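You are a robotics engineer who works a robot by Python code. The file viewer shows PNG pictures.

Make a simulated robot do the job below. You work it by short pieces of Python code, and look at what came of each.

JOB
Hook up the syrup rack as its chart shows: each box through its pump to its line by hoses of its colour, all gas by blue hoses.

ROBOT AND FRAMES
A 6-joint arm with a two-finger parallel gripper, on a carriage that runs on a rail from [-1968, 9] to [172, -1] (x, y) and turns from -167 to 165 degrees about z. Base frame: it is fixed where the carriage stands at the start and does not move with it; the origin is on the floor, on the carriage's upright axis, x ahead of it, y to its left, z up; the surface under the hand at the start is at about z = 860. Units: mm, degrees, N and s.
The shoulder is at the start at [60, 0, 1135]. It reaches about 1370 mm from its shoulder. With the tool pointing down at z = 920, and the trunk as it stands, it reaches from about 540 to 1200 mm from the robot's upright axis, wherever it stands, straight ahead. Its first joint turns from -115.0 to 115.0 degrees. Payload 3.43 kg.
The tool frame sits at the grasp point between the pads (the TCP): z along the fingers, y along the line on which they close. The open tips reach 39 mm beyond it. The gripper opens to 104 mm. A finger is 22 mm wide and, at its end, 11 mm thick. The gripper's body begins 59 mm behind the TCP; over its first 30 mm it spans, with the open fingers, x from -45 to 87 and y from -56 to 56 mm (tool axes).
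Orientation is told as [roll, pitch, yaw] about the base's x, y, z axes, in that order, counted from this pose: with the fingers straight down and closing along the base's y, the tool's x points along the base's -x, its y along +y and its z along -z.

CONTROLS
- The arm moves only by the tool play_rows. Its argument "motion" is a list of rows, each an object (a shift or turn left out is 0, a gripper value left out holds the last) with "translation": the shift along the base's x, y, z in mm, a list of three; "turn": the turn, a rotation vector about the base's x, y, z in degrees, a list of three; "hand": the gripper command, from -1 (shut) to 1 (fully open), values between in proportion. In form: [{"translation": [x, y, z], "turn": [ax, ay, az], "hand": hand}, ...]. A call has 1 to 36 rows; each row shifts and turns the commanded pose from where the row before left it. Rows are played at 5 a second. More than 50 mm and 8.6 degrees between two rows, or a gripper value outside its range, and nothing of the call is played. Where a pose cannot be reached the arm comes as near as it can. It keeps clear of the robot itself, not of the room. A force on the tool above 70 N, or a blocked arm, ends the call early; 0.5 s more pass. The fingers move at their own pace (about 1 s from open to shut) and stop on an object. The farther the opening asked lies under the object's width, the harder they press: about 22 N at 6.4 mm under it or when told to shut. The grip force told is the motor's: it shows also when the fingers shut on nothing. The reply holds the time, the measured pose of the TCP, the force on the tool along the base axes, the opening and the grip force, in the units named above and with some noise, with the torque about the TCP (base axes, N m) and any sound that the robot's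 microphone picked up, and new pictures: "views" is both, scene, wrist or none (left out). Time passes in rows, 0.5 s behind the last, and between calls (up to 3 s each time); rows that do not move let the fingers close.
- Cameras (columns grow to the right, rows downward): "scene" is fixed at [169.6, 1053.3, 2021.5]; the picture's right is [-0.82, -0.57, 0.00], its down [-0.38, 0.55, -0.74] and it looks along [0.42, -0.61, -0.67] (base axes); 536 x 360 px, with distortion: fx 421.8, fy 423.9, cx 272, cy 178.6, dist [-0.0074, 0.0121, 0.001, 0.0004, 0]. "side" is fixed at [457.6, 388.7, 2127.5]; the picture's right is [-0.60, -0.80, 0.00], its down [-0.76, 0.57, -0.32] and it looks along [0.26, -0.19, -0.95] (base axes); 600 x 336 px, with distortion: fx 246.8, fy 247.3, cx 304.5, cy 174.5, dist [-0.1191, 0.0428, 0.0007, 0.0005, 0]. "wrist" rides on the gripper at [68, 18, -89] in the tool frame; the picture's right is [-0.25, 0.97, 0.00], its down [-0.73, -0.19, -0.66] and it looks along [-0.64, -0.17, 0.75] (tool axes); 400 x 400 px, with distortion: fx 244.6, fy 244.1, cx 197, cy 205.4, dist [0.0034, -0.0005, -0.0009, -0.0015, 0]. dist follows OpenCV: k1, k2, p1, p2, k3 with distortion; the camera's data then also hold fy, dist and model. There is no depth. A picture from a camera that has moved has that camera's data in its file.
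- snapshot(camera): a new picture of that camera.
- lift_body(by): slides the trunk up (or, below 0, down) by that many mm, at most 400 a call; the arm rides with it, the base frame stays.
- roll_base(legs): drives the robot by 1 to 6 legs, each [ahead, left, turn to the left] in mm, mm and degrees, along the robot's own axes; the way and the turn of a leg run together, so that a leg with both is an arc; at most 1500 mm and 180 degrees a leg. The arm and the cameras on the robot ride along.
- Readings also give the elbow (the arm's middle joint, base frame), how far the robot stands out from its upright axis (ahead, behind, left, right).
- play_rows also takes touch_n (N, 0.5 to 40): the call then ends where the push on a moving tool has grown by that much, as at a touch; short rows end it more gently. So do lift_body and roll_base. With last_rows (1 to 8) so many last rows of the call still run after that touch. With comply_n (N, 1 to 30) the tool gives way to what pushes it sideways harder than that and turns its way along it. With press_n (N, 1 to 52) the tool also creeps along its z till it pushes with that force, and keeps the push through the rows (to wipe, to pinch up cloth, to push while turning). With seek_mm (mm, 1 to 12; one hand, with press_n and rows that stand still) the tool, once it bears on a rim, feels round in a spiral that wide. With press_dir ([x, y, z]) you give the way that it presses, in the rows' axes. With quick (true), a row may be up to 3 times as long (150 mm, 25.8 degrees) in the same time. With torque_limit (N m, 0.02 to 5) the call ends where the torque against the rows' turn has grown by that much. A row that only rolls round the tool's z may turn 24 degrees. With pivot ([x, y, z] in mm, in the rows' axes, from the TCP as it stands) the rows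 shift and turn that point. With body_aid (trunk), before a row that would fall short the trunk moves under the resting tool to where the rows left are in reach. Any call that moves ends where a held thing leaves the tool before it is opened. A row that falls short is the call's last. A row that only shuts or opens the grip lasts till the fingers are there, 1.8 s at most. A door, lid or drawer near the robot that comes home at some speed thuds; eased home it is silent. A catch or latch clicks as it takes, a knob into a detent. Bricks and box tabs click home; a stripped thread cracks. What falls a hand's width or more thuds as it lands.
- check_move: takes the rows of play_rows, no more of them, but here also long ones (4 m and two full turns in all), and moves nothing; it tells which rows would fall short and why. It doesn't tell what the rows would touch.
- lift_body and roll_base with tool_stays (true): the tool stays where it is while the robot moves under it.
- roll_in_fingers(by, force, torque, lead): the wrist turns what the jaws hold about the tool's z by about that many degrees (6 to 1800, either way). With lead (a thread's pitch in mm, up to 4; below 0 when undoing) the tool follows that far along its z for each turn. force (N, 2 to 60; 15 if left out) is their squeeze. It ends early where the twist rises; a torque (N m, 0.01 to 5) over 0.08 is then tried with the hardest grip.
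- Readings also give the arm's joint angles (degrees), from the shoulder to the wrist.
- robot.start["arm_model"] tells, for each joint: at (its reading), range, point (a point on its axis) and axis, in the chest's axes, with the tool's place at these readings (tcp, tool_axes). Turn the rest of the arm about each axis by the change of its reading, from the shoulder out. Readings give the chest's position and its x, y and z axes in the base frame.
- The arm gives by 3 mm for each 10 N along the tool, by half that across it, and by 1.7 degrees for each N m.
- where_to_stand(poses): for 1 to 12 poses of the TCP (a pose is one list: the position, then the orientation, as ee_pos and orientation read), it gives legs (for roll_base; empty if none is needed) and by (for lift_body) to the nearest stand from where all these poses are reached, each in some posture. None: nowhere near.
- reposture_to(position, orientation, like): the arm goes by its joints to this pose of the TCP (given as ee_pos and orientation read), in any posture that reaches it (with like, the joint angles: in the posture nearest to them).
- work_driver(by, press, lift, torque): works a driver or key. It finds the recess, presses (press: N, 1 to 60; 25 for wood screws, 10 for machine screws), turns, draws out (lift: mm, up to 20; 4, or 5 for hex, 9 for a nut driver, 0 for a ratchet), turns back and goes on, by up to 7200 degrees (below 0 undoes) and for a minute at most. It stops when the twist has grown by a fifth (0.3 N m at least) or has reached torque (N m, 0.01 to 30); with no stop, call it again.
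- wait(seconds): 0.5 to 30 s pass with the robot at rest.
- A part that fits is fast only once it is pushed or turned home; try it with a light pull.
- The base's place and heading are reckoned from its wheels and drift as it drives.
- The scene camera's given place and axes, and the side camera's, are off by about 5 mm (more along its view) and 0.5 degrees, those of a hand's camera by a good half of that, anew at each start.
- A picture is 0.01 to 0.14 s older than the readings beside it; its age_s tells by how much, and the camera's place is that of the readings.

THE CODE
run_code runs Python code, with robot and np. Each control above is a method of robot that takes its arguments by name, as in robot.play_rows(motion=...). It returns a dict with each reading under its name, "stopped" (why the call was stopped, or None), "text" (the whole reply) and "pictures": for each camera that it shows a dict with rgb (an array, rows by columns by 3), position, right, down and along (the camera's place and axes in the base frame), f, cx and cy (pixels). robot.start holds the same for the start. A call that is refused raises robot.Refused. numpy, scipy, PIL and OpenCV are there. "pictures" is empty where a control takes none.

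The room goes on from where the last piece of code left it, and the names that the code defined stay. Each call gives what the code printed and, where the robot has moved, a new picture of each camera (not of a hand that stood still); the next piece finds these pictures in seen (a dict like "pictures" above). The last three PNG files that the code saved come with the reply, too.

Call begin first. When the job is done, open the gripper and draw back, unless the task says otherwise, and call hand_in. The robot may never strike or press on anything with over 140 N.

Request:
begin()

```text
The code runs in /workdir/runs/start0.
clock: 0.0
ee_pos: [702.8, -105.1, 1332.1]
orientation: [0.1, 0.0, 0.0]
wrist_force: [0.5, -0.4, -0.1]
moment: [0.0, -0.04, 0.01]
grip_width: 103.8
grasp_force: 0.1
joint angles: [9.3, 17.5, 0.0, 108.5, 0.0, 54.0, -9.3]
elbow: [309.1, -41.0, 1777.9]
trunk travel left (down, up): [-750.0, 240.0]
robot x, y, heading: [0.6, -2.4, -0.0]
stands out: [766.0, 2198.0, 391.0, 247.0]
chest position: [0.1, -0.4, 1135.0]
chest axes: [[1.0, 0.0, 0.0], [0.0, 1.0, 0.0], [0.0, 0.0, 1.0]]
at 0 s; pictures: scene, wrist, side
```

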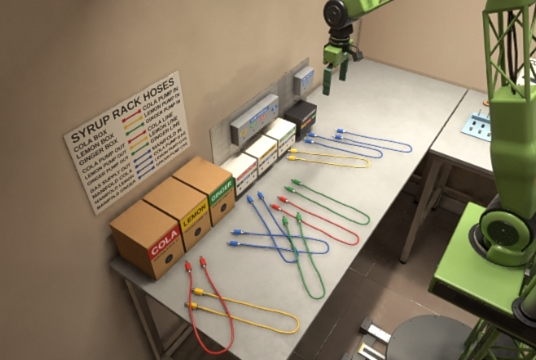

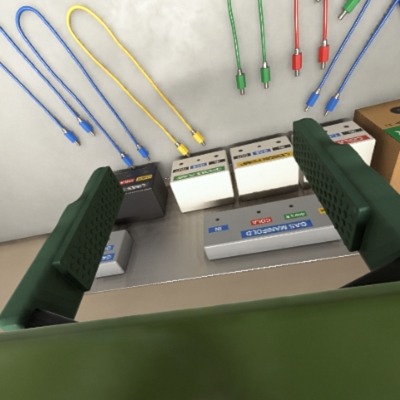

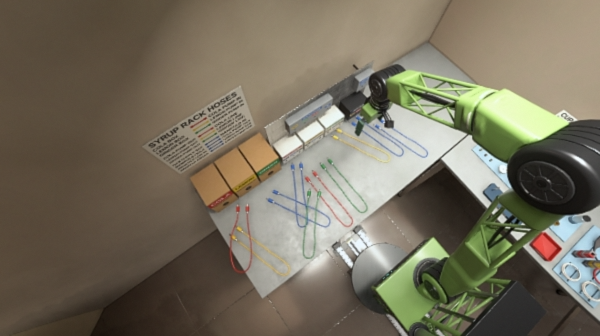

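```python
import pprint, cv2
from PIL import Image
s=robot.start
for k,v in s.items():
    if k!='pictures': print(k, v)
for k,p in s['pictures'].items():
    print(k,{a:b for a,b in p.items() if a!='rgb'}, p['rgb'].shape)
def save(img,name,sc=1,box=None):
    if box: img=img[box[1]:box[3],box[0]:box[2]]
    img=cv2.resize(img,None,fx=sc,fy=sc,interpolation=cv2.INTER_CUBIC)
    Image.fromarray(img).save(name)
save(s['pictures']['scene']['rgb'],'a.png',3)
save(s['pictures']['scene']['rgb'],'b.png',7,(55,60,205,225))
save(s['pictures']['wrist']['rgb'],'c.png',3)
```

```text
stopped None
text clock: 0.0
ee_pos: [702.8, -105.1, 1332.1]
orientation: [0.1, 0.0, 0.0]
wrist_force: [0.5, -0.4, -0.1]
moment: [0.0, -0.04, 0.01]
grip_width: 103.8
grasp_force: 0.1
joint angles: [9.3, 17.5, 0.0, 108.5, 0.0, 54.0, -9.3]
elbow: [309.1, -41.0, 1777.9]
trunk travel left (down, up): [-750.0, 240.0]
robot x, y, heading: [0.6, -2.4, -0.0]
stands out: [766.0, 2198.0, 391.0, 247.0]
chest position: [0.1, -0.4, 1135.0]
chest axes: [[1.0, 0.0, 0.0], [0.0, 1.0, 0.0], [0.0, 0.0, 1.0]]
clock 0.0
ee_pos [702.8, -105.1, 1332.1]
orientation [0.1, 0.0, 0.0]
wrist_force [0.5, -0.4, -0.1]
moment [0.0, -0.04, 0.01]
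grip_width 103.8
grasp_force 0.1
joint angles [9.3, 17.5, 0.0, 108.5, 0.0, 54.0, -9.3]
elbow [309.1, -41.0, 1777.9]
trunk travel left (down, up) [-750.0, 240.0]
robot x, y, heading [0.6, -2.4, -0.0]
stands out [766.0, 2198.0, 391.0, 247.0]
chest position [0.1, -0.4, 1135.0]
chest axes [[1.0, 0.0, 0.0], [0.0, 1.0, 0.0], [0.0, 0.0, 1.0]]
arm_model {'at': [9.3, 17.48, 0.0, 108.54, 0.0, 53.98, -9.3], 'range': [[-112.0, 112.0], [-18.0, 155.0], [0.0, 0.0], [2.0, 147.0], [-164.0, 164.0], [-115.0, 115.0], [-172.0, 172.0]], 'point': [[60.0, 0.0, -100.0], [60.0, 0.0, 0.0], [121.4, -10.0, 197.4], [308.2, -40.6, 644.2], [452.7, -64.3, 595.2], [702.3, -105.1, 411.2], [702.3, -105.1, 341.2]], 'axis': [[0.0, 0.0, -1.0], [0.1615, 0.9869, 0.0], [0.0, 0.0, 0.0], [0.1615, 0.9869, 0.0], [0.7982, -0.1306, -0.5881], [0.1615, 0.9869, 0.0], [0.0, 0.0, -1.0]], 'slides': [False, False, False, False, False, False, False], 'tcp': [702.3, -105.1, 196.7], 'tool_axes': [[-1.0, 0.0, 0.0], [0.0, 1.0, 0.0], [0.0, 0.0, -1.0]]}
scene {'position': array([ 169.6, 1053.3, 2021.5]), 'right': array([-0.8226, -0.5686,  0.    ]), 'down': array([-0.3828,  0.5538, -0.7394]), 'along': array([ 0.4204, -0.6083, -0.6732]), 'f': 421.8, 'cx': 272.0, 'cy': 178.6, 'fy': 423.9, 'dist': array([-0.0074,  0.0121,  0.001 ,  0.0004,  0.    ]), 'model': 'radial', 'age_s': 0.1} (360, 536, 3)
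wrist {'position': array([ 633.8,  -88. , 1420.9]), 'right': array([ 2.530e-01,  9.675e-01, -4.000e-04]), 'down': array([ 0.7301, -0.1907,  0.6562]), 'along': array([ 0.6347, -0.1662, -0.7546]), 'f': 244.6, 'cx': 197.0, 'cy': 205.4, 'fy': 244.1, 'dist': array([ 0.0034, -0.0005, -0.0009, -0.0015,  0.    ]), 'model': 'radial', 'age_s': 0.109} (400, 400, 3)
side {'position': array([ 457.6,  388.7, 2127.5]), 'right': array([-0.5975, -0.8019,  0.    ]), 'down': array([-0.7589,  0.5655, -0.323 ]), 'along': array([ 0.259 , -0.193 , -0.9464]), 'f': 246.8, 'cx': 304.5, 'cy': 174.5, 'fy': 247.3, 'dist': array([-0.1191,  0.0428,  0.0007,  0.0005,  0.    ]), 'model': 'radial', 'age_s': 0.109} (336, 600, 3)
at 0 s; pictures: a.png, b.png, c.png
```

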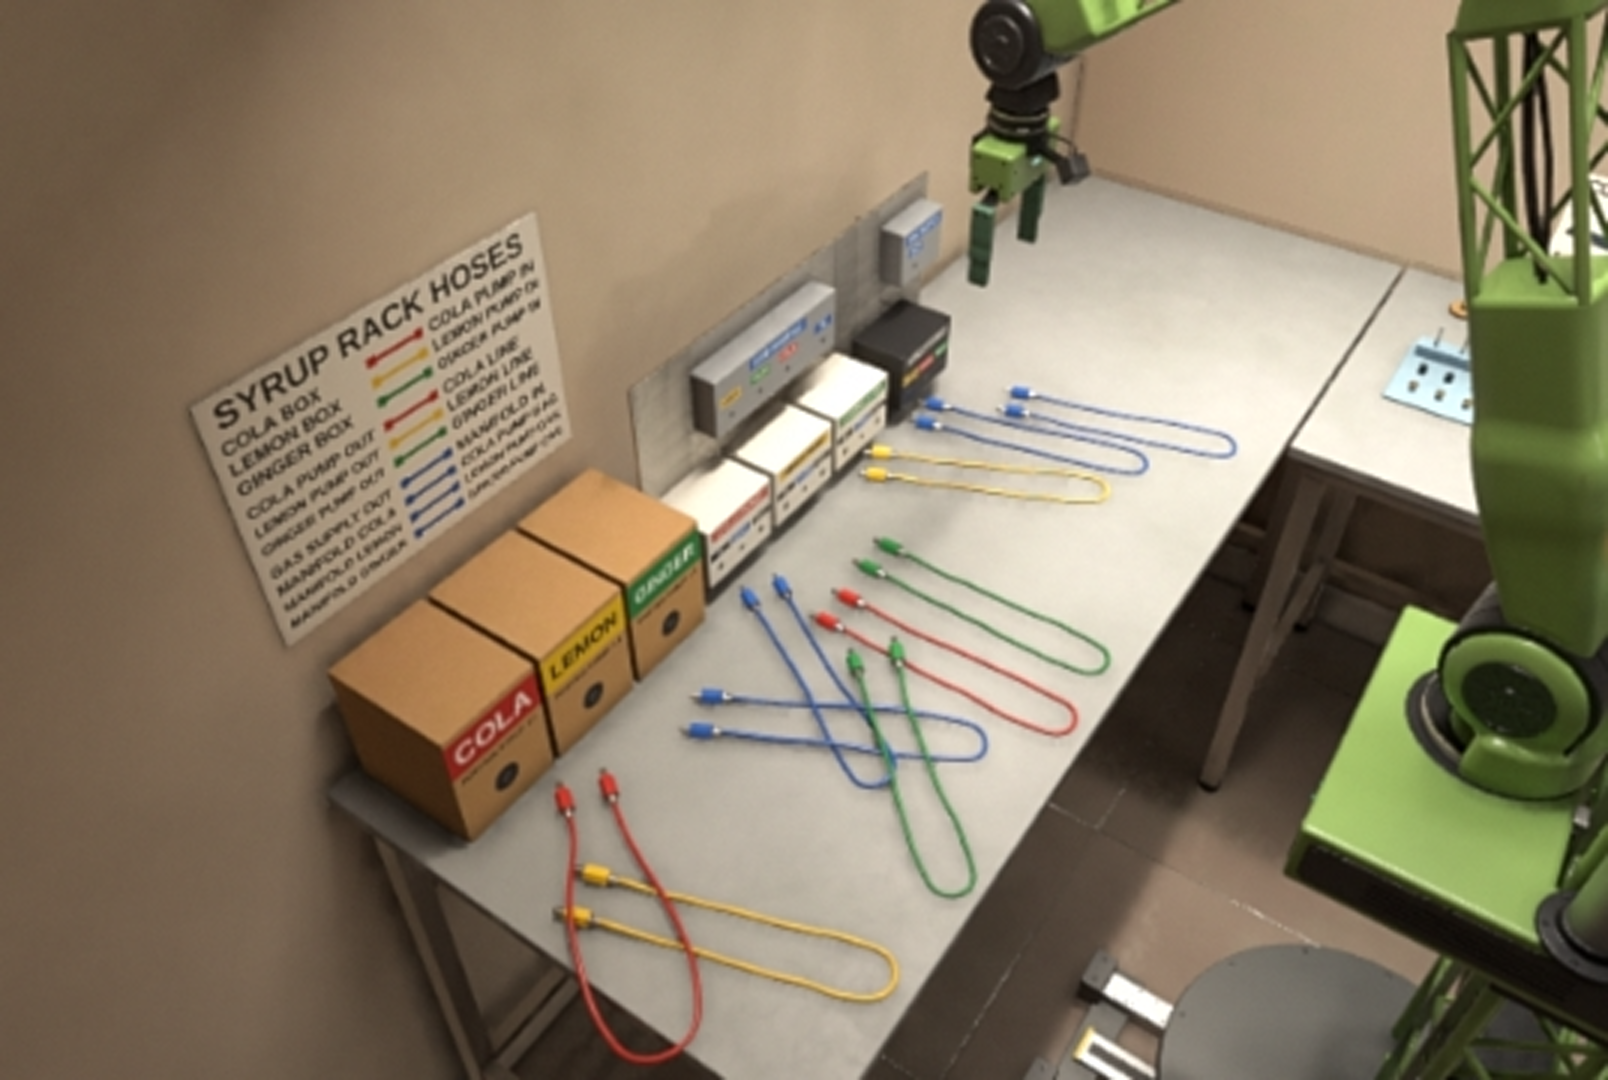

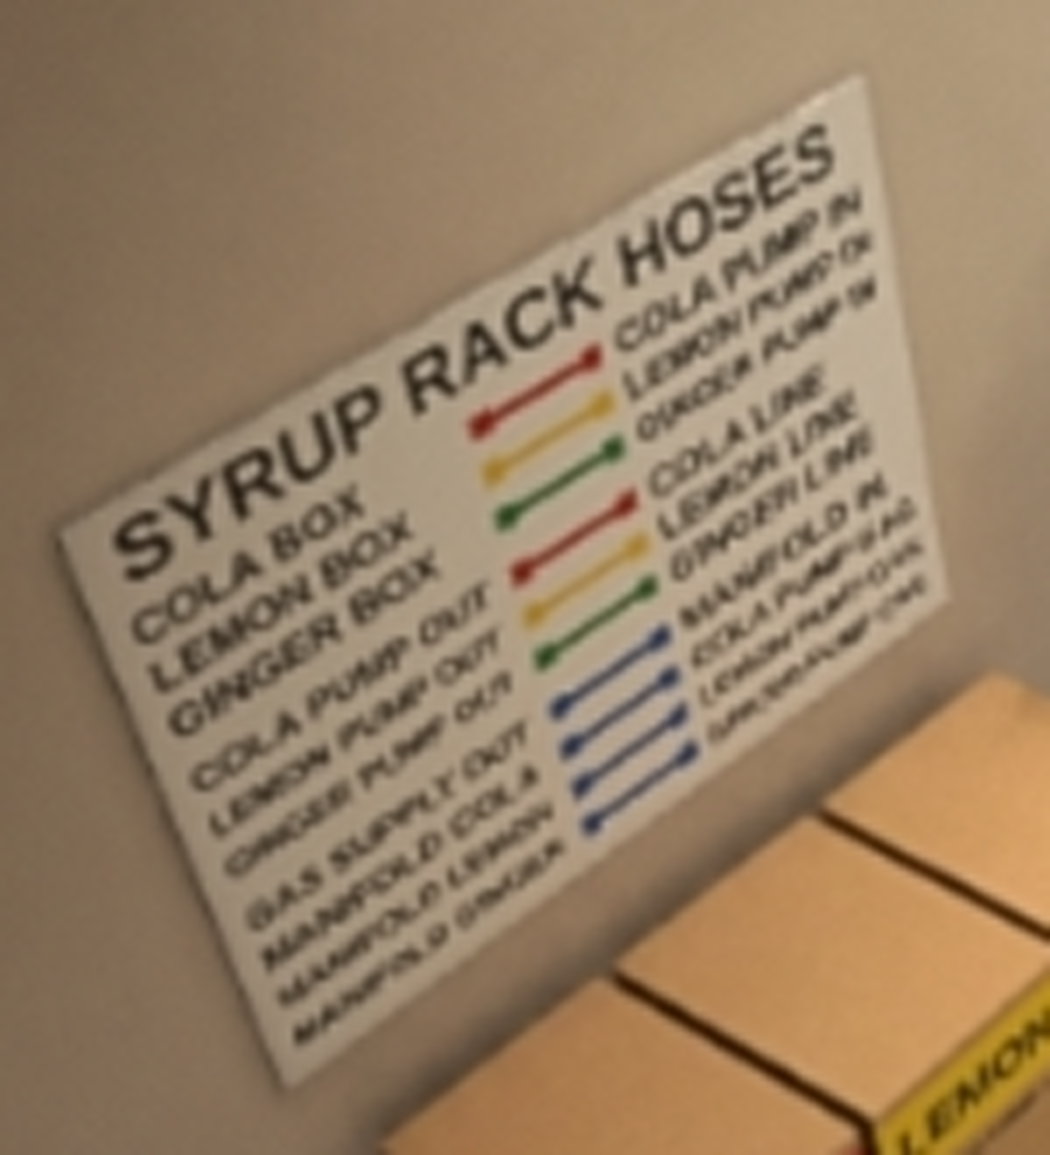

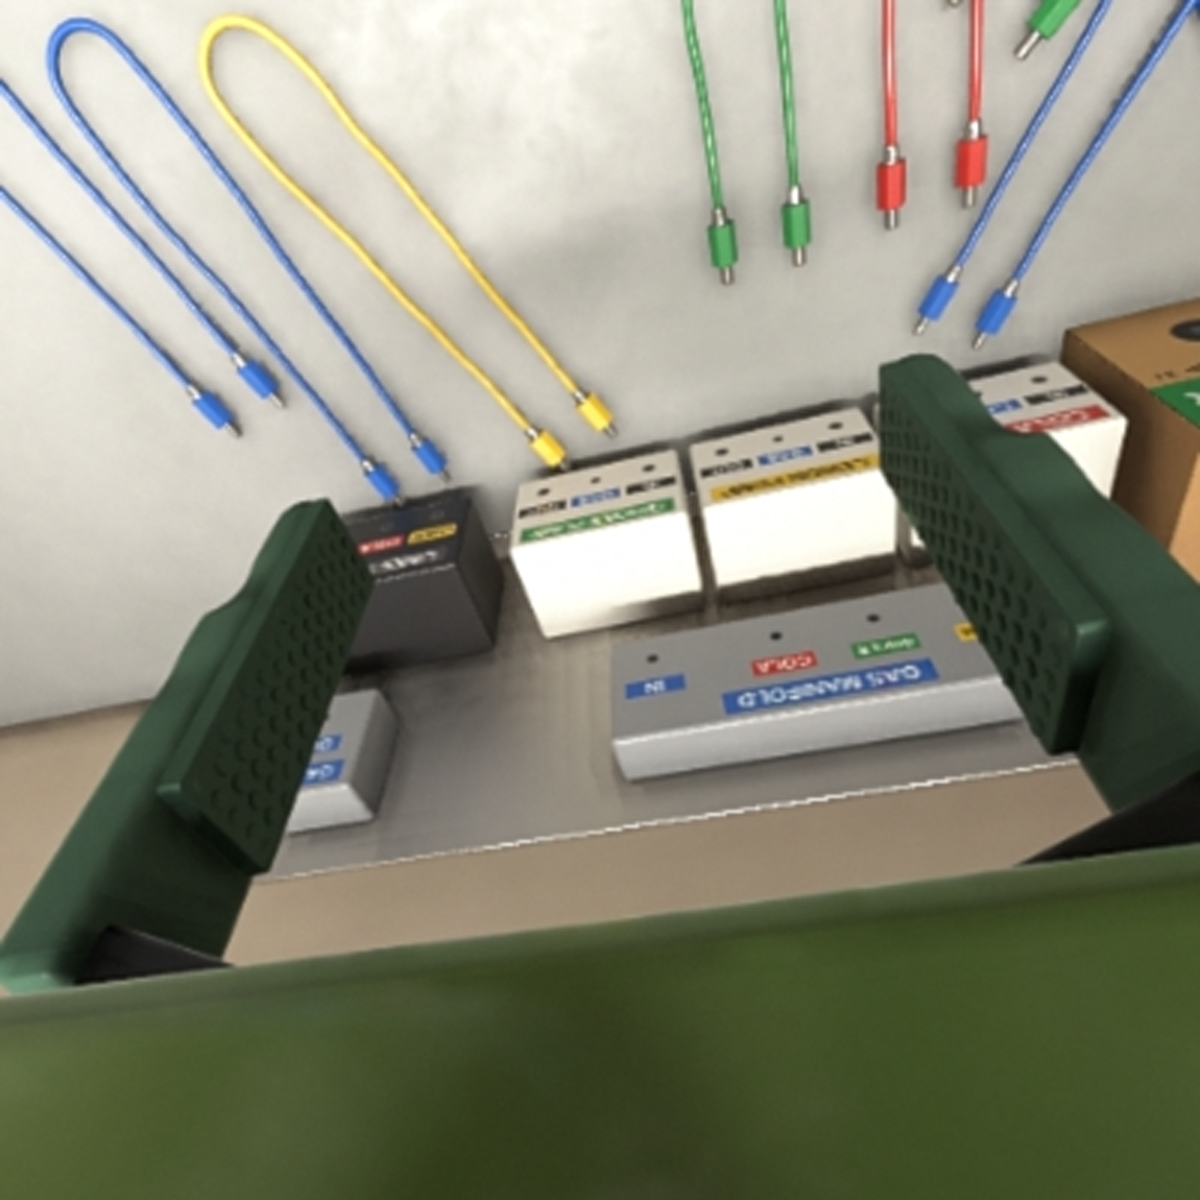

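```python
from scipy.spatial.transform import Rotation as Rot
from scipy.optimize import least_squares
import time, pickle
np.set_printoptions(precision=1,suppress=True,linewidth=160)
def K(p): return np.array([[p['f'],0,p['cx']],[0,p['fy'],p['cy']],[0,0,1.]])
def Rc(p):
    M=np.array([p['right'],p['down'],p['along']],float).T
    u,_,vt=np.linalg.svd(M); return u@vt
def ray(p,uv):
    n=cv2.undistortPoints(np.array(uv,float).reshape(-1,1,2),K(p),np.array(p['dist'],float)).reshape(2)
    d=Rc(p)@np.array([n[0],n[1],1.]); return np.array(p['position'],float),d/np.linalg.norm(d)
def onz(p,uv,z):
    o,d=ray(p,uv); return o+d*(z-o[2])/d[2]
def onplane(p,uv,P,n):
    o,d=ray(p,uv); return o+d*(np.dot(np.array(P)-o,n)/np.dot(d,n))
def proj(p,X):
    X=np.array(X,float).reshape(-1,3); c=(X-p['position'])@Rc(p)
    uv,_=cv2.projectPoints(c,np.zeros(3),np.zeros(3),K(p),np.array(p['dist'],float)); 
    return uv.reshape(-1,2).squeeze()
def tri(obs):
    A=np.zeros((3,3));b=np.zeros(3)
    for p,uv in obs:
        o,d=ray(p,uv);M=np.eye(3)-np.outer(d,d);A+=M;b+=M@o
    X=np.linalg.solve(A,b)
    return X,[float(np.round(np.linalg.norm(proj(p,X)-uv),1)) for p,uv in obs]
S0=s['pictures']['scene'];W0=s['pictures']['wrist'];D0=s['pictures']['side']
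f3=lambda u,v:((u+.5)/3-.5,(v+.5)/3-.5)
for n,uv in dict(tabFL=(330,797),tabnear=(862,1078),tabedge=(1290,445),tabfar=(1405,265),tabcorner=(1090,178),colaFL=(470,840),gingerFR=(705,620),pumpcolaFL=(712,598),lineFR=(945,370)).items(): print(n,onz(S0,f3(*uv),860))
for n,uv in dict(r1=(565,800),r2=(610,787),y1=(595,875),y2=(575,917),b1=(712,697),b2=(700,731),b3=(750,598),b4=(782,587),g1=(855,662),g2=(897,652),r3=(827,621),r4=(848,598),g3=(870,568),g4=(890,547),y3=(876,474),y4=(880,453),b5=(928,423),b6=(935,404),b7=(1015,411),b8=(1020,393)).items(): print(n,onz(S0,f3(*uv),868))
print(tri([(S0,f3(670,622)),(W0,f3(1190,330))]))
print(tri([(S0,f3(826,343)),(W0,f3(652,659))]))
print(tri([(S0,f3(890,547)),(W0,f3(722,243))]))
print(tri([(S0,f3(880,453)),(W0,f3(546,447))]))
```

```text
tabFL [1098.   664.6  860. ]
tabnear [438.1 591.4 860. ]
tabedge [ 432.9 -560.5  860. ]
tabfar [  439.9 -1183.5   860. ]
tabcorner [ 1047.6 -1167.2   860. ]
colaFL [928.3 615.5 860. ]
gingerFR [923.2 213.5 860. ]
pumpcolaFL [940.2 177.5 860. ]
lineFR [ 950.6 -435.4  860. ]
r1 [874.8 522.2 868. ]
r2 [845.5 480.8 868. ]
y1 [783.6 574.3 868. ]
y2 [767.3 622.6 868. ]
b1 [832.6 313.7 868. ]
b2 [812.4 362.  868. ]
b3 [894.7 155.8 868. ]
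b4 [872.6 116.1 868. ]
g1 [723.2 170.6 868. ]
g2 [689.7 127.5 868. ]
r3 [790.3 133.1 868. ]
r4 [791.   84.1 868. ]
g3 [797.9  21.4 868. ]
g4 [797.9 -28.  868. ]
y3 [ 896.  -146.3  868. ]
y4 [ 917.1 -190.   868. ]
b5 [ 896.5 -291.6  868. ]
b6 [ 912.2 -338.7  868. ]
b7 [ 803.2 -392.5  868. ]
b8 [ 818.7 -438.   868. ]
(array([924. , 271.9, 901.7]), [1.2, 2.1])
(array([ 977.8, -136.4, 1065.4]), [0.3, 0.5])
(array([796.4, -34.1, 861.4]), [1.2, 2.4])
(array([ 919. , -201.3,  856.2]), [1.1, 2.0])
at 0 s; pictures: none, as the robot has not moved
```

```python
R0=np.diag([-1.,1,-1])
def Rrpy(r,p,y): return Rot.from_euler('xyz',[r,p,y],degrees=True).as_matrix()@R0
def rpy(R): return Rot.from_matrix(R@R0.T).as_euler('xyz',degrees=True)
last=dict(robot.start)
LOG=[]
def upd(r):
    global last
    last=r; return r
def pose(r=None):
    r=r or last
    return np.array(r['ee_pos'],float),Rrpy(*r['orientation'])
def st(r=None,tag=''):
    r=r or last
    print(tag,'t',r['clock'],'pos',r['ee_pos'],'ori',r['orientation'],'F',r['wrist_force'],'M',r['moment'],'w',r['grip_width'],r['grasp_force'],'STOP:' if r['stopped'] else '',r['stopped'] or '', [ (k,r[k]) for k in r if 'sound' in k or 'hear' in k])
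def play(rows,**kw):
    return upd(robot.play_rows(motion=rows,**kw))
def row(t=(0,0,0),w=(0,0,0),h=None):
    d={'translation':[float(a) for a in t],'turn':[float(a) for a in w]}
    if h is not None: d['hand']=float(h)
    return d
def H(w): return float(np.clip(w/104*2-1,-1,1))
def seg(p0,Ra,p1,Rb,step=40,astep=7,h=None):
    d=np.array(p1,float)-p0; w=Rot.from_matrix(Rb@Ra.T).as_rotvec(degrees=True)
    n=int(max(1,np.ceil(np.linalg.norm(d)/step),np.ceil(np.linalg.norm(w)/astep)))
    return [row(d/n,w/n,h) for i in range(n)]
def path(wps,step=40,astep=7,h=None,tail=0,**kw):
    p,R=pose(); rows=[]
    for wp in wps:
        p1=np.array(wp[0],float); R1=R if wp[1] is None else wp[1]
        rows+=seg(p,R,p1,R1,wp[2] if len(wp)>2 else step,astep,h); p,R=p1,R1
    rows+=[row()]*tail
    while rows:
        r=play(rows[:36],**kw); rows=rows[36:]
        if r['stopped']: print('STOPPED',r['stopped']); break
    return r
def goto(p,R=None,**kw): return path([(p,R)],**kw)
PICS=[]
def snap(cam='wrist'):
    r=robot.snapshot(camera=cam); p=r['pictures'][cam]
    if 'ee_pos' in r: upd(r)
    p['ee_pos']=np.array(last['ee_pos']);p['ori']=np.array(last['orientation']);p['w']=last['grip_width'];p['cam']=cam
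    p['id']=len(PICS);PICS.append(p); return p
r=goto([740,0,1100],Rrpy(0,-25,0),tail=2); print(r['text'])
r=robot.snapshot(camera='wrist'); print(r.keys(), r['text'])
p=snap(); save(p['rgb'],'a.png',3)
r=goto([780,0,960],Rrpy(0,-25,0),tail=2); st()
p=snap(); save(p['rgb'],'b.png',3)
```

```text
clock: 2.5
ee_pos: [737.8, -0.6, 1102.3]
orientation: [0.3, -24.9, -0.2]
wrist_force: [-0.3, 0.8, -0.5]
mean force: [0.03, -0.06, 0.15]
moment: [0.01, 0.0, 0.01]
grip_width: 103.8
grasp_force: 0.0
joint angles: [0.1, 29.8, 0.0, 129.7, -1.3, -4.4, 1.4]
elbow: [446.0, -1.3, 1714.5]
joints allow a turn about the tool's z of: [180.0, -180.0]
trunk travel left (down, up): [-750.0, 240.0]
robot x, y, heading: [0.6, -2.4, -0.0]
stands out: [765.0, 2198.0, 391.0, 247.0]
chest position: [0.1, -0.3, 1135.0]
chest axes: [[1.0, 0.0, 0.0], [0.0, 1.0, -0.0001], [0.0, 0.0001, 1.0]]
dict_keys(['stopped', 'text', 'taken', 'pictures']) taken
 t 3.9 pos [782.3, -0.7, 956.7] ori [-0.3, -24.9, 0.0] F [0.3, 0.5, -0.4] M [-0.01, -0.03, -0.02] w 103.8 0.0   []
at 4 s; pictures: scene, wrist, side, a.png, b.png
```

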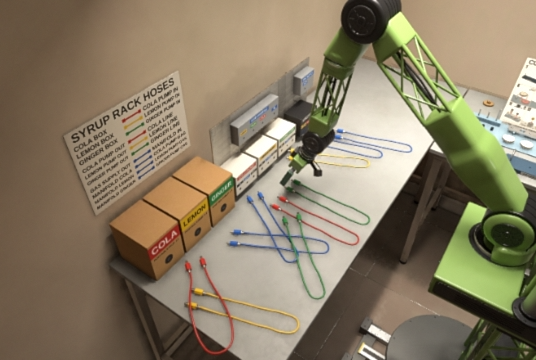

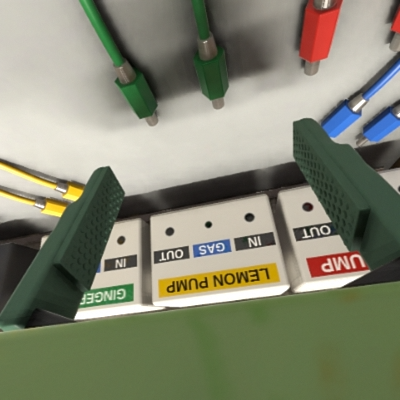

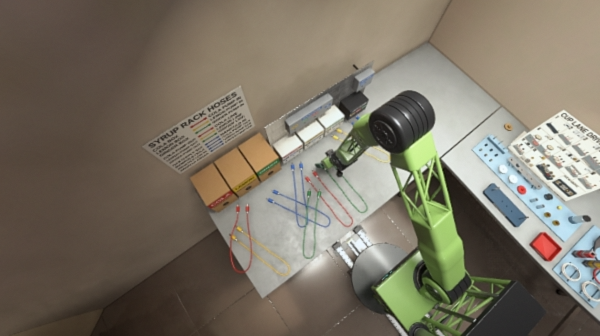

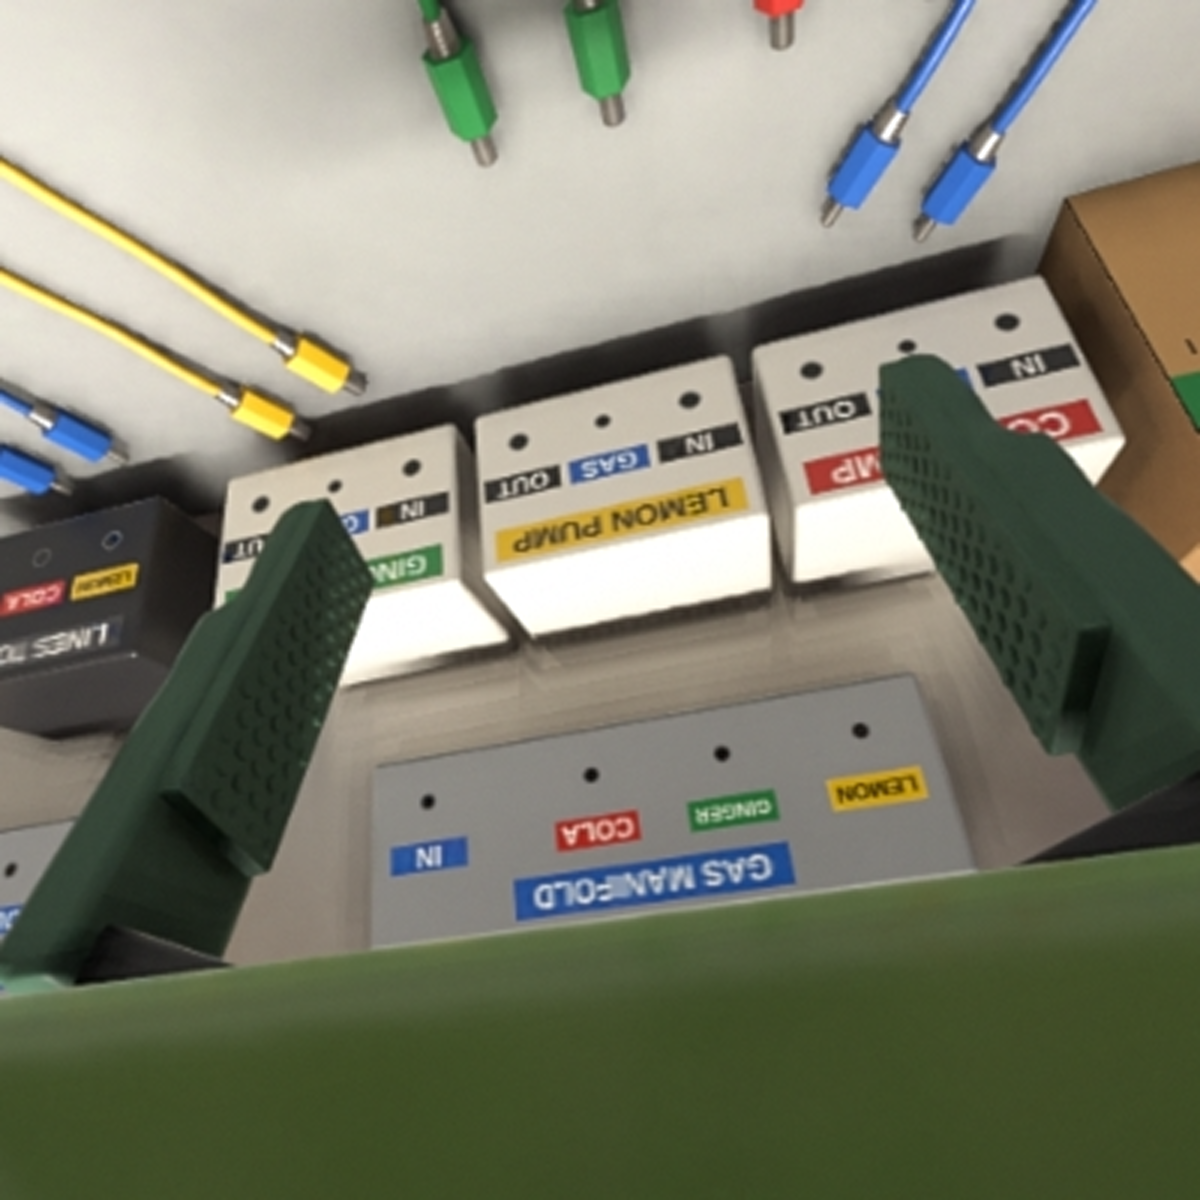

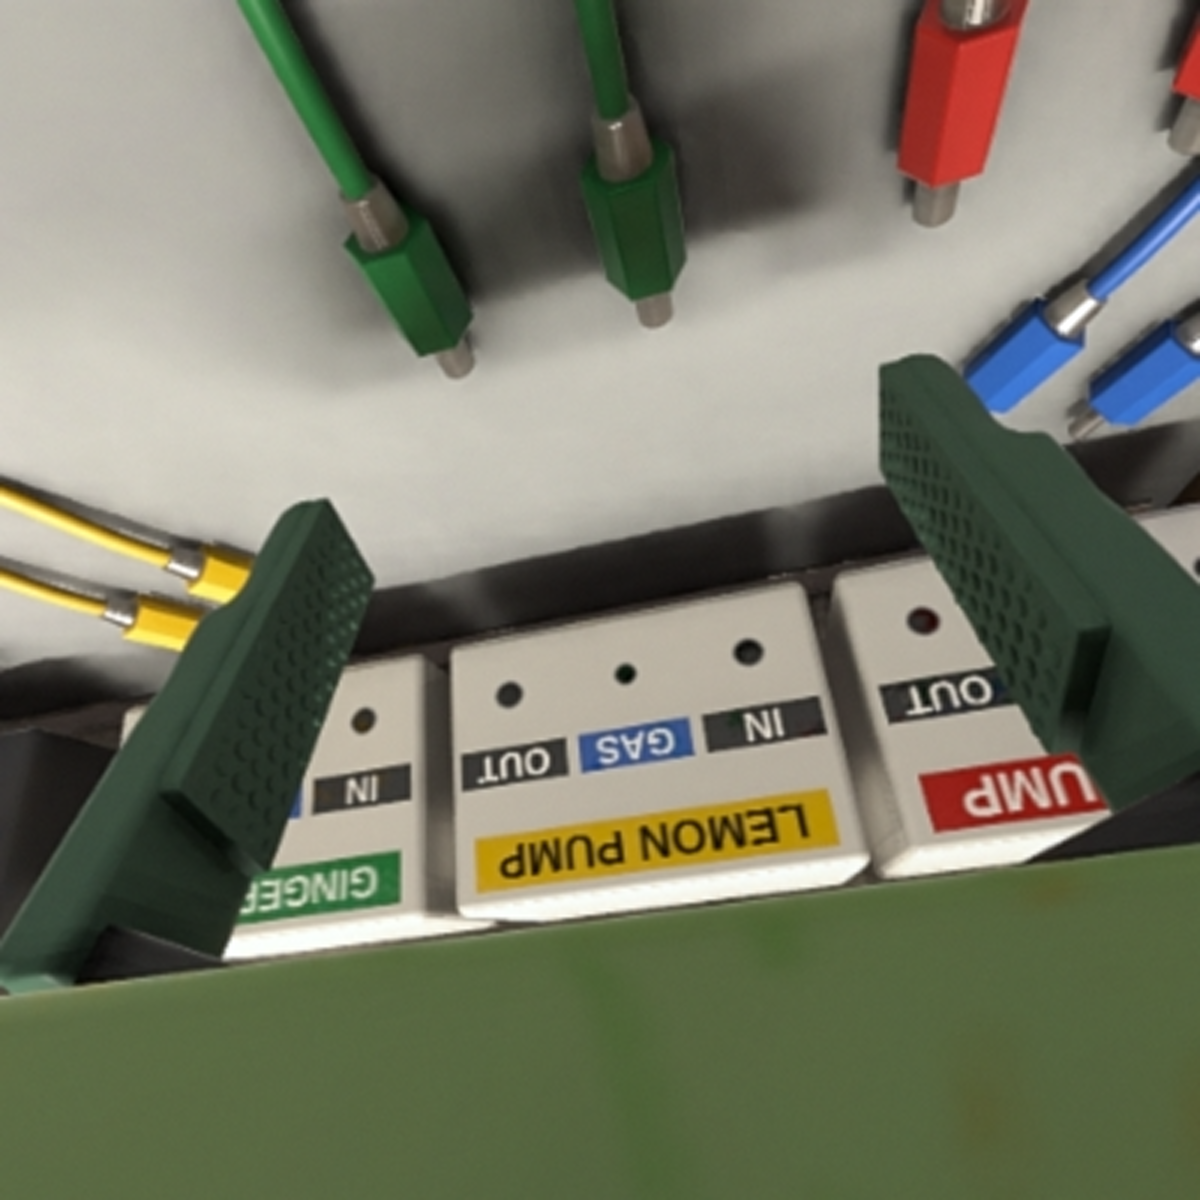

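```python
AM=robot.start['arm_model']
def fk(q,chest=np.array([0,0,1135.])):
    R=np.eye(3);t=np.zeros(3);pts=[]
    for i in range(7):
        a=np.array(AM['axis'][i]);P=np.array(AM['point'][i])
        pts.append(R@P+t+chest)
        if np.linalg.norm(a)<.5: continue
        Ri=Rot.from_rotvec(a/np.linalg.norm(a)*np.radians(q[i]-AM['at'][i])).as_matrix()
        t=R@(P-Ri@P)+t;R=R@Ri
    return R@np.array(AM['tcp'])+t+chest,R@np.array(AM['tool_axes']).T,np.array(pts)
def ik(p,R,cz=1135,q0=(0,40,0,100,0,20,0)):
    def f(x):
        q=[x[0],x[1],0,*x[2:]];pp,RR,_=fk(q,np.array([0,0,cz]))
        return np.r_[pp-p,300*Rot.from_matrix(RR@R.T).as_rotvec()]
    r=least_squares(f,[q0[0],q0[1],*q0[3:]]);x=r.x
    return np.array([x[0],x[1],0,*x[2:]]),round(r.cost,2)
print(last['joint angles'],fk(last['joint angles'])[0])
for cz in (1135,985,885):
    print(cz)
    for p,yaw in (((700,150,895),30),((800,0,895),0),((900,-200,895),-35),((920,0,930),0),((950,0,1095),0),((850,0,1150),0),((950,-400,1095),0),((900,550,930),0),((780,600,895),55),((860,500,895),-45)):
        q,c=ik(np.array(p),Rrpy(0,-25,yaw),cz); print(p,yaw,q,c,fk(q,np.array([0,0,cz]))[2][3])
```

```text
[0.0, 44.1, 0.0, 127.1, 1.1, -16.2, -1.0] [780.3  -1.1 956.3]
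1135
(700, 150, 895) 30 [-10.6  49.1   0.  134.3 -17.3 -28.2  -2.4] 0.0 [ 602.8  101.2 1551.4]
(800, 0, 895) 0 [  0.   50.    0.  124.4  -0.  -19.4  -0. ] 0.0 [ 618.6    0.  1542.7]
(900, -200, 895) -35 [ 11.   53.6   0.  107.   70.4 -10.5 -48. ] 0.0 [ 632.  -110.6 1507.6]
(920, 0, 930) 0 [  0.   50.5   0.  108.6  -0.   -4.1  -0. ] 0.0 [ 622.2    0.  1537.7]
(950, 0, 1095) 0 [  0.   40.7   0.  102.2   0.   12.1  -0. ] 0.0 [ 544.8    0.  1628.2]
(850, 0, 1150) 0 [  0.   31.6   0.  114.    0.    9.3  -0. ] 0.0 [ 461.5    0.  1698. ]
(950, -400, 1095) 0 [ 26.6  46.4   0.   87.8  26.1  25.4 -48.3] 0.0 [ 535.6 -238.  1577. ]
(900, 550, 930) 0 [-36.3  58.2   0.   84.  -41.1  22.4  72.5] 0.0 [ 552.4  361.4 1459.3]
(780, 600, 895) 55 [-38.2  56.4   0.   96.7  67.8   7.6 -82.9] 0.0 [ 531.7  371.2 1478.4]
(860, 500, 895) -45 [-37.5  60.3   0.   84.2 -41.   39.7 115.5] 0.0 [ 553.8  378.6 1436.8]
985
(700, 150, 895) 30 [-10.6  34.3   0.  133.3 -35.8 -13.9  17.2] 0.0 [ 480.    78.4 1528.8]
(800, 0, 895) 0 [  0.   37.    0.  123.5  -0.   -5.6  -0. ] 0.0 [ 512.7    0.  1507.8]
(900, -200, 895) -35 [ 10.9  42.8   0.  106.1 -51.6  12.7  72.9] 0.0 [ 553.8  -95.4 1459.6]
(920, 0, 930) 0 [  0.   40.    0.  106.9   0.    8.2  -0. ] 0.0 [ 538.8    0.  1484. ]
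(950, 0, 1095) 0 [ 0.  32.7  0.  96.1  0.  26.3 -0. ] 0.0 [ 471.4    0.  1540.9]
(850, 0, 1150) 0 [  0.   23.2   0.  106.2   0.   25.6  -0. ] 0.0 [ 374.6    0.  1600.8]
(950, -400, 1095) 0 [ 26.6  39.6   0.   81.4  18.   37.7 -38.8] 0.0 [ 485.5 -212.9 1486.9]
(900, 550, 930) 0 [-36.3  49.6   0.   82.2 -29.2  30.9  59.2] 0.0 [ 508.   328.9 1396.5]
(780, 600, 895) 55 [-38.2  46.6   0.   95.9  27.8  15.2 -42.3] 0.0 [ 478.7  329.6 1425.8]
(860, 500, 895) -45 [-37.5  51.3   0.   83.4 -34.7  47.4 106.8] 0.0 [ 510.5  345.4 1380. ]
885
(700, 150, 895) 30 [-10.6  25.4   0.  130.1 -95.8  -8.1  78.1] 0.0 [ 392.    62.  1488.5]
(800, 0, 895) 0 [  0.   29.3   0.  120.5   0.    5.1  -0. ] 0.0 [ 438.3    0.  1463.9]
(900, -200, 895) -35 [ 10.9  36.6   0.  103.4 -30.9  19.6  51.4] 0.0 [ 500.2  -85.  1411.6]
(920, 0, 930) 0 [  0.   33.9   0.  103.4   0.   17.6  -0. ] 0.0 [ 483.7    0.  1431.5]
(950, 0, 1095) 0 [ 0.  28.8  0.  89.7  0.  36.6 -0. ] 0.0 [ 432.7    0.  1467.5]
(850, 0, 1150) 0 [ 0.  19.3  0.  98.9  0.  36.8 -0. ] 0.0 [ 332.     0.  1520.8]
(950, -400, 1095) 0 [ 26.6  36.5   0.   74.6  14.9  47.2 -34.7] 0.0 [ 460.6 -200.5 1411.8]
(900, 550, 930) 0 [-36.3  45.    0.   78.6 -23.8  38.3  52.7] 0.0 [ 479.7  308.1 1340.2]
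(780, 600, 895) 55 [-38.2  40.9   0.   93.1  18.3  22.9 -32.2] 0.0 [ 442.8  301.3 1375.8]
(860, 500, 895) -45 [-37.5  46.3   0.   80.5 -31.2  54.  101.3] 0.0 [ 481.5  323.2 1327.9]
at 4 s; pictures: none, as the robot has not moved
```

```python
for cz in (785,735,635):
    print(cz)
    for p,yaw in (((700,150,895),30),((650,0,895),0),((800,0,895),0),((900,-200,895),-35),((920,0,930),0),((950,0,1095),0),((850,0,1200),0),((950,-400,1095),0),((900,550,930),0),((780,600,895),-40),((860,500,895),45)):
        q,c=ik(np.array(p),Rrpy(0,-25,yaw),cz); print(p,yaw,q,c,fk(q,np.array([0,0,cz]))[2][3])
save(D0['rgb'],'a.png',4,(300,100,600,336))
for z in (900,1000):
  print(onz(S0,f3(1305,825),z),onz(S0,f3(1408,608),z))
```

```text
785
(700, 150, 895) 30 [-10.5  17.9   0.  124.9  31.3  15.7 -48.1] 0.0 [ 311.5   46.9 1427.5]
(650, 0, 895) 0 [  0.   13.4   0.  132.8   0.    8.9  -0. ] 0.0 [ 264.6    0.  1445.6]
(800, 0, 895) 0 [  0.   22.8   0.  115.7   0.   16.5  -0. ] 0.0 [ 369.8    0.  1403.3]
(900, -200, 895) -35 [ 10.9  31.3   0.   98.8 -21.2  28.5  40.9] 0.0 [ 451.   -75.5 1350.4]
(920, 0, 930) 0 [ 0.  29.   0.  98.3  0.  27.7 -0. ] 0.0 [ 435.1    0.  1366. ]
(950, 0, 1095) 0 [ 0.  26.2  0.  81.2  0.  47.5 -0. ] 0.0 [ 406.7    0.  1383.4]
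(850, 0, 1200) 0 [ 0.  16.3  0.  84.3  0.  54.3 -0. ] 0.0 [ 298.7    0.  1434. ]
(950, -400, 1095) 0 [ 26.6  34.9   0.   65.2  12.9  57.9 -31.3] 0.0 [ 447.1 -193.7 1324.4]
(900, 550, 930) 0 [-36.3  41.4   0.   72.9 -20.   46.9  47.6] 0.0 [ 456.   290.7 1271.7]
(780, 600, 895) -40 [-45.3  42.2   0.   75.9 -28.3  62.8  98.7] 0.0 [ 409.9  354.1 1265. ]
(860, 500, 895) 45 [-30.6  36.7   0.   87.7  11.5  31.9 -22.8] 0.0 [ 446.6  229.  1310.7]
735
(700, 150, 895) 30 [-10.5  14.7   0.  121.7  22.7  21.4 -39. ] 0.0 [ 276.6   40.4 1390.5]
(650, 0, 895) 0 [  0.    9.8   0.  129.3   0.   15.9  -0. ] 0.0 [ 223.3    0.  1407. ]
(800, 0, 895) 0 [  0.   20.    0.  112.7   0.   22.3  -0. ] 0.0 [ 339.9    0.  1367.4]
(900, -200, 895) -35 [ 10.9  29.1   0.   95.8 -18.3  33.3  37.5] 0.0 [ 429.6  -71.4 1315.1]
(920, 0, 930) 0 [ 0. 27.  0. 95.  0. 33. -0.] 0.0 [ 414.6    0.  1328.7]
(950, 0, 1095) 0 [ 0.  25.6  0.  76.2  0.  53.3 -0. ] 0.0 [ 399.5    0.  1337.5]
(850, 0, 1200) 0 [ 0.  16.2  0.  78.3  0.  60.5 -0. ] 0.0 [ 297.1    0.  1384.6]
(950, -400, 1095) 0 [ 26.6  34.8   0.   59.2  12.2  63.9 -29.8] 0.0 [ 446.1 -193.2 1275.2]
(900, 550, 930) 0 [-36.3  40.1   0.   69.2 -18.6  51.6  45.4] 0.0 [ 447.   284.1 1232.8]
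(780, 600, 895) -40 [-45.3  40.6   0.   72.6 -27.2  67.1  96.2] 0.0 [ 400.6  344.7 1228.4]
(860, 500, 895) 45 [-30.6  34.8   0.   84.6  10.1  36.7 -21.2] 0.0 [ 431.6  220.1 1275.1]
635
(700, 150, 895) 30 [-10.6   9.8   0.  114.   14.8  33.3 -30.2] 0.0 [ 220.5   29.9 1307. ]
(650, 0, 895) 0 [  0.    4.3   0.  121.3   0.   29.4  -0. ] 0.0 [ 158.3    0.  1319.5]
(800, 0, 895) 0 [  0.   15.7   0.  105.3   0.   34.   -0. ] 0.0 [ 291.2    0.  1286.7]
(900, -200, 895) -35 [ 10.9  25.7   0.   88.5 -14.5  43.6  32.6] 0.0 [ 395.3  -64.8 1236.3]
(920, 0, 930) 0 [ 0. 24.  0. 87.  0. 44. -0.] 0.0 [ 383.4    0.  1246.3]
(950, 0, 1095) 0 [ 0.  25.6  0.  63.7  0.  65.7 -0. ] 0.0 [ 400.     0.  1237.2]
(850, 0, 1200) 0 [ 0.  17.5  0.  63.8  0.  73.7 -0. ] 0.0 [ 311.6    0.  1279.2]
(950, -400, 1095) 0 [ 26.6  36.7   0.   42.8  11.1  78.1 -26.7] 0.0 [ 462.4 -201.3 1160.2]
(900, 550, 930) 0 [-36.3  38.7   0.   59.5 -16.4  62.1  41.5] 0.0 [ 437.   276.7 1144.5]
(780, 600, 895) -40 [-45.3  38.6   0.   64.1 -25.7  76.5  91.2] 0.0 [ 387.9  331.9 1145.5]
(860, 500, 895) 45 [-30.6  32.    0.   77.    8.2  47.  -18.7] 0.0 [ 408.7  206.5 1195.4]
[191.6 116.6 900. ] [ 192.7 -270.   900. ]
[ 189.6  200.1 1000. ] [ 190.6 -152.  1000. ]
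at 4 s; pictures: a.png
```

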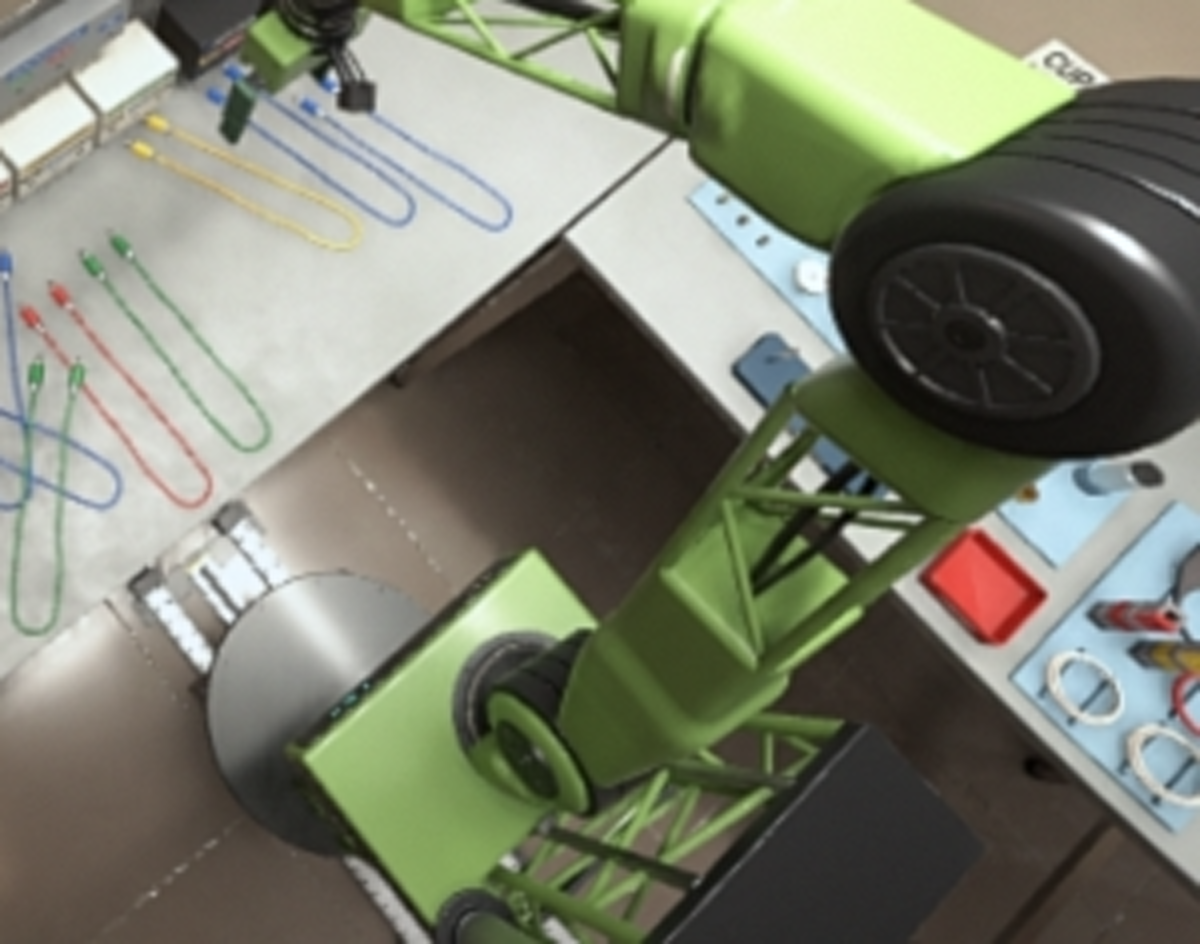

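```python
r=path([([760,0,1050],Rrpy(0,0,0)),([720,0,1550],Rrpy(0,0,0))],tail=1); st(); print(last['joint angles'])
r=upd(robot.lift_body(by=-400)); print(r['text'])
r=goto([740,0,1100],Rrpy(0,-25,0),tail=3); st(); print(last['joint angles'])
```

```text
t 7.7 pos [719.4, 1.9, 1550.2] ori [0.0, -0.1, 0.4] F [0.1, 0.1, -0.6] M [-0.02, -0.02, 0.0] w 103.8 0.0   []
[-0.2, 12.7, 0.0, 87.1, -0.1, 80.0, -0.2]
clock: 13.2
ee_pos: [719.7, 2.1, 1151.4]
orientation: [0.0, -0.2, 0.4]
wrist_force: [-0.4, -1.2, -0.4]
moment: [-0.03, 0.01, 0.0]
grip_width: 103.8
grasp_force: 0.1
joint angles: [-0.2, 12.7, 0.0, 87.1, -0.1, 80.0, -0.2]
elbow: [257.1, 0.4, 1395.7]
trunk travel left (down, up): [-350.0, 640.0]
robot x, y, heading: [0.6, -2.4, -0.0]
stands out: [764.0, 2198.0, 391.0, 247.0]
chest position: [-0.0, 0.4, 735.3]
chest axes: [[1.0, 0.0, 0.0001], [0.0, 1.0, 0.0], [-0.0001, 0.0, 1.0]]
 t 14.6 pos [739.4, -1.1, 1099.2] ori [0.0, -24.8, -0.2] F [-0.2, -0.2, -0.9] M [0.01, -0.03, 0.0] w 103.8 0.1   []
[0.1, 8.0, 0.0, 102.6, 0.1, 44.5, 0.1]
at 15 s; pictures: scene, wrist, side
```

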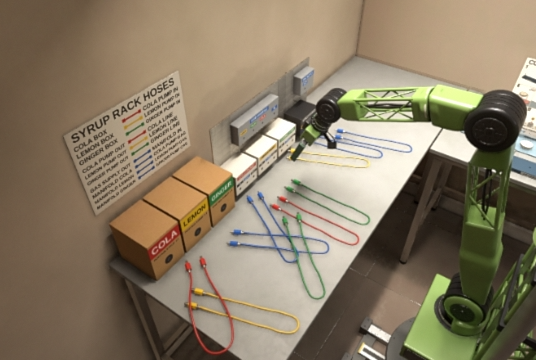

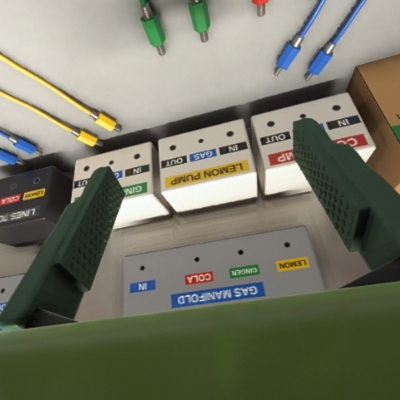

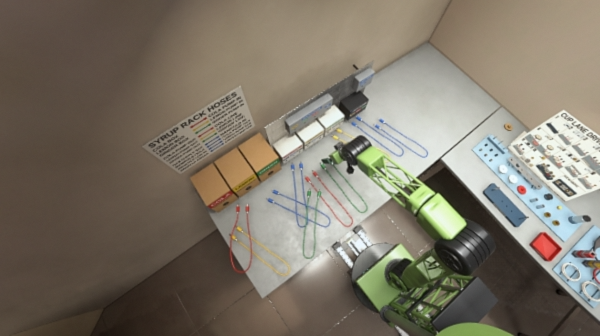

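```python
def still(n=3):
    return play([row()]*n)
def look(p,ori,tail=4):
    r=goto(p,Rrpy(*ori),tail=tail); return snap()
SV=[]
for p,o in [((760,-400,1120),(0,-30,0)),((830,-420,1130),(0,-25,0)),((820,-380,970),(0,-25,0)),((800,-300,1000),(0,-20,-20)),((800,-200,980),(0,-25,15)),((830,-140,970),(0,-25,0)),((830,-130,1130),(0,-30,0)),((830,0,1130),(0,-25,20)),((830,60,1130),(0,-25,0)),
            ((830,-10,970),(0,-25,0)),((830,110,970),(0,-25,0)),((780,150,1020),(15,-25,-25)),((800,260,970),(0,-25,0)),((800,400,970),(0,-25,0)),((800,540,970),(0,-25,0)),((740,400,1050),(0,-20,15)),((740,400,1050),(-15,-10,-15)),((800,450,1200),(0,-55,0))]:
    q=look(p,o); SV.append(q); print(q['id'],p,q['ee_pos'],q['ori'],q['position'],q['age_s'])
def mosaic(ps,name,cols=3,sc=1.3,rot=True,lab=True):
    ims=[]
    for p in ps:
        im=p['rgb'].copy() if isinstance(p,dict) else p.copy()
        if rot: im=np.ascontiguousarray(im[::-1,::-1])
        im=cv2.resize(im,None,fx=sc,fy=sc,interpolation=cv2.INTER_CUBIC)
        if isinstance(p,dict) and lab: cv2.putText(im,str(p['id']),(5,25),0,0.8,(255,255,0),2)
        ims.append(im)
    while len(ims)%cols: ims.append(ims[0]*0)
    Image.fromarray(np.vstack([np.hstack(ims[i:i+cols]) for i in range(0,len(ims),cols)])).save(name)
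mosaic(SV[:9],'a.png');mosaic(SV[9:],'b.png');mosaic(SV[-1:],'c.png',1,3)
```

```text
2 (760, -400, 1120) [ 745.5 -121.3 1104.9] [  0.3 -26.3   0. ] [ 646.7 -103.4 1154.2] 0.123
3 (830, -420, 1130) [ 746.5 -122.2 1106.5] [ -0.1 -26.3   0. ] [ 646.1 -105.2 1155.2] 0.125
4 (820, -380, 970) [ 746.5 -122.1 1106.5] [ -0.1 -26.3  -0.1] [ 646.2 -105.  1155.2] 0.127
5 (800, -300, 1000) [ 746.5 -122.  1106.4] [ -0.1 -26.3  -0.1] [ 646.2 -104.9 1155.1] 0.128
6 (800, -200, 980) [ 746.9 -122.5 1104.3] [ -0.1 -26.3  -0.1] [ 647.  -103.7 1154.5] 0.097
7 (830, -140, 970) [ 773.4 -129.7 1056.8] [  0.1 -26.1  -0.1] [ 673.8 -110.4 1106.1] 0.117
8 (830, -130, 1130) [ 828.8 -129.4 1128.5] [ -0.1 -30.    0.1] [ 726.9 -110.9 1170.4] 0.107
9 (830, 0, 1130) [ 832.4    0.5 1131.5] [  0.  -25.2  20.1] [ 731.7  -17.3 1182.8] 0.115
10 (830, 60, 1130) [ 831.3   59.1 1130.1] [  0.1 -24.9  -0.1] [ 731.6   76.6 1180.9] 0.122
11 (830, -10, 970) [827.3  -8.2 969.6] [  0.1 -24.9   0. ] [ 728.9    8.9 1022.2] 0.097
12 (830, 110, 970) [830.6 109.1 970.1] [  0.  -24.9   0. ] [ 731.9  126.4 1022.5] 0.104
13 (780, 150, 1020) [ 791.7  141.8 1008.2] [ 11.4 -25.3 -19.6] [ 697.   175.1 1061.2] 0.126
14 (800, 260, 970) [ 791.8  141.8 1008. ] [ 11.5 -25.4 -19.4] [ 697.   175.  1061.1] 0.111
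15 (800, 400, 970) [ 791.9  141.7 1007.9] [ 11.5 -25.4 -19.4] [ 697.1  174.9 1061. ] 0.112
16 (800, 540, 970) [ 791.9  141.7 1007.9] [ 11.5 -25.4 -19.4] [ 697.1  175.  1061. ] 0.114
17 (740, 400, 1050) [ 791.9  141.7 1007.9] [ 11.5 -25.4 -19.4] [ 697.1  174.9 1061. ] 0.115
18 (740, 400, 1050) [ 791.9  141.7 1007.9] [ 11.5 -25.4 -19.4] [ 697.1  174.9 1061. ] 0.116
19 (800, 450, 1200) [ 791.9  141.7 1007.9] [ 11.5 -25.4 -19.4] [ 697.1  174.9 1061. ] 0.118
at 29 s; pictures: scene, wrist, side, a.png, b.png, c.png
```

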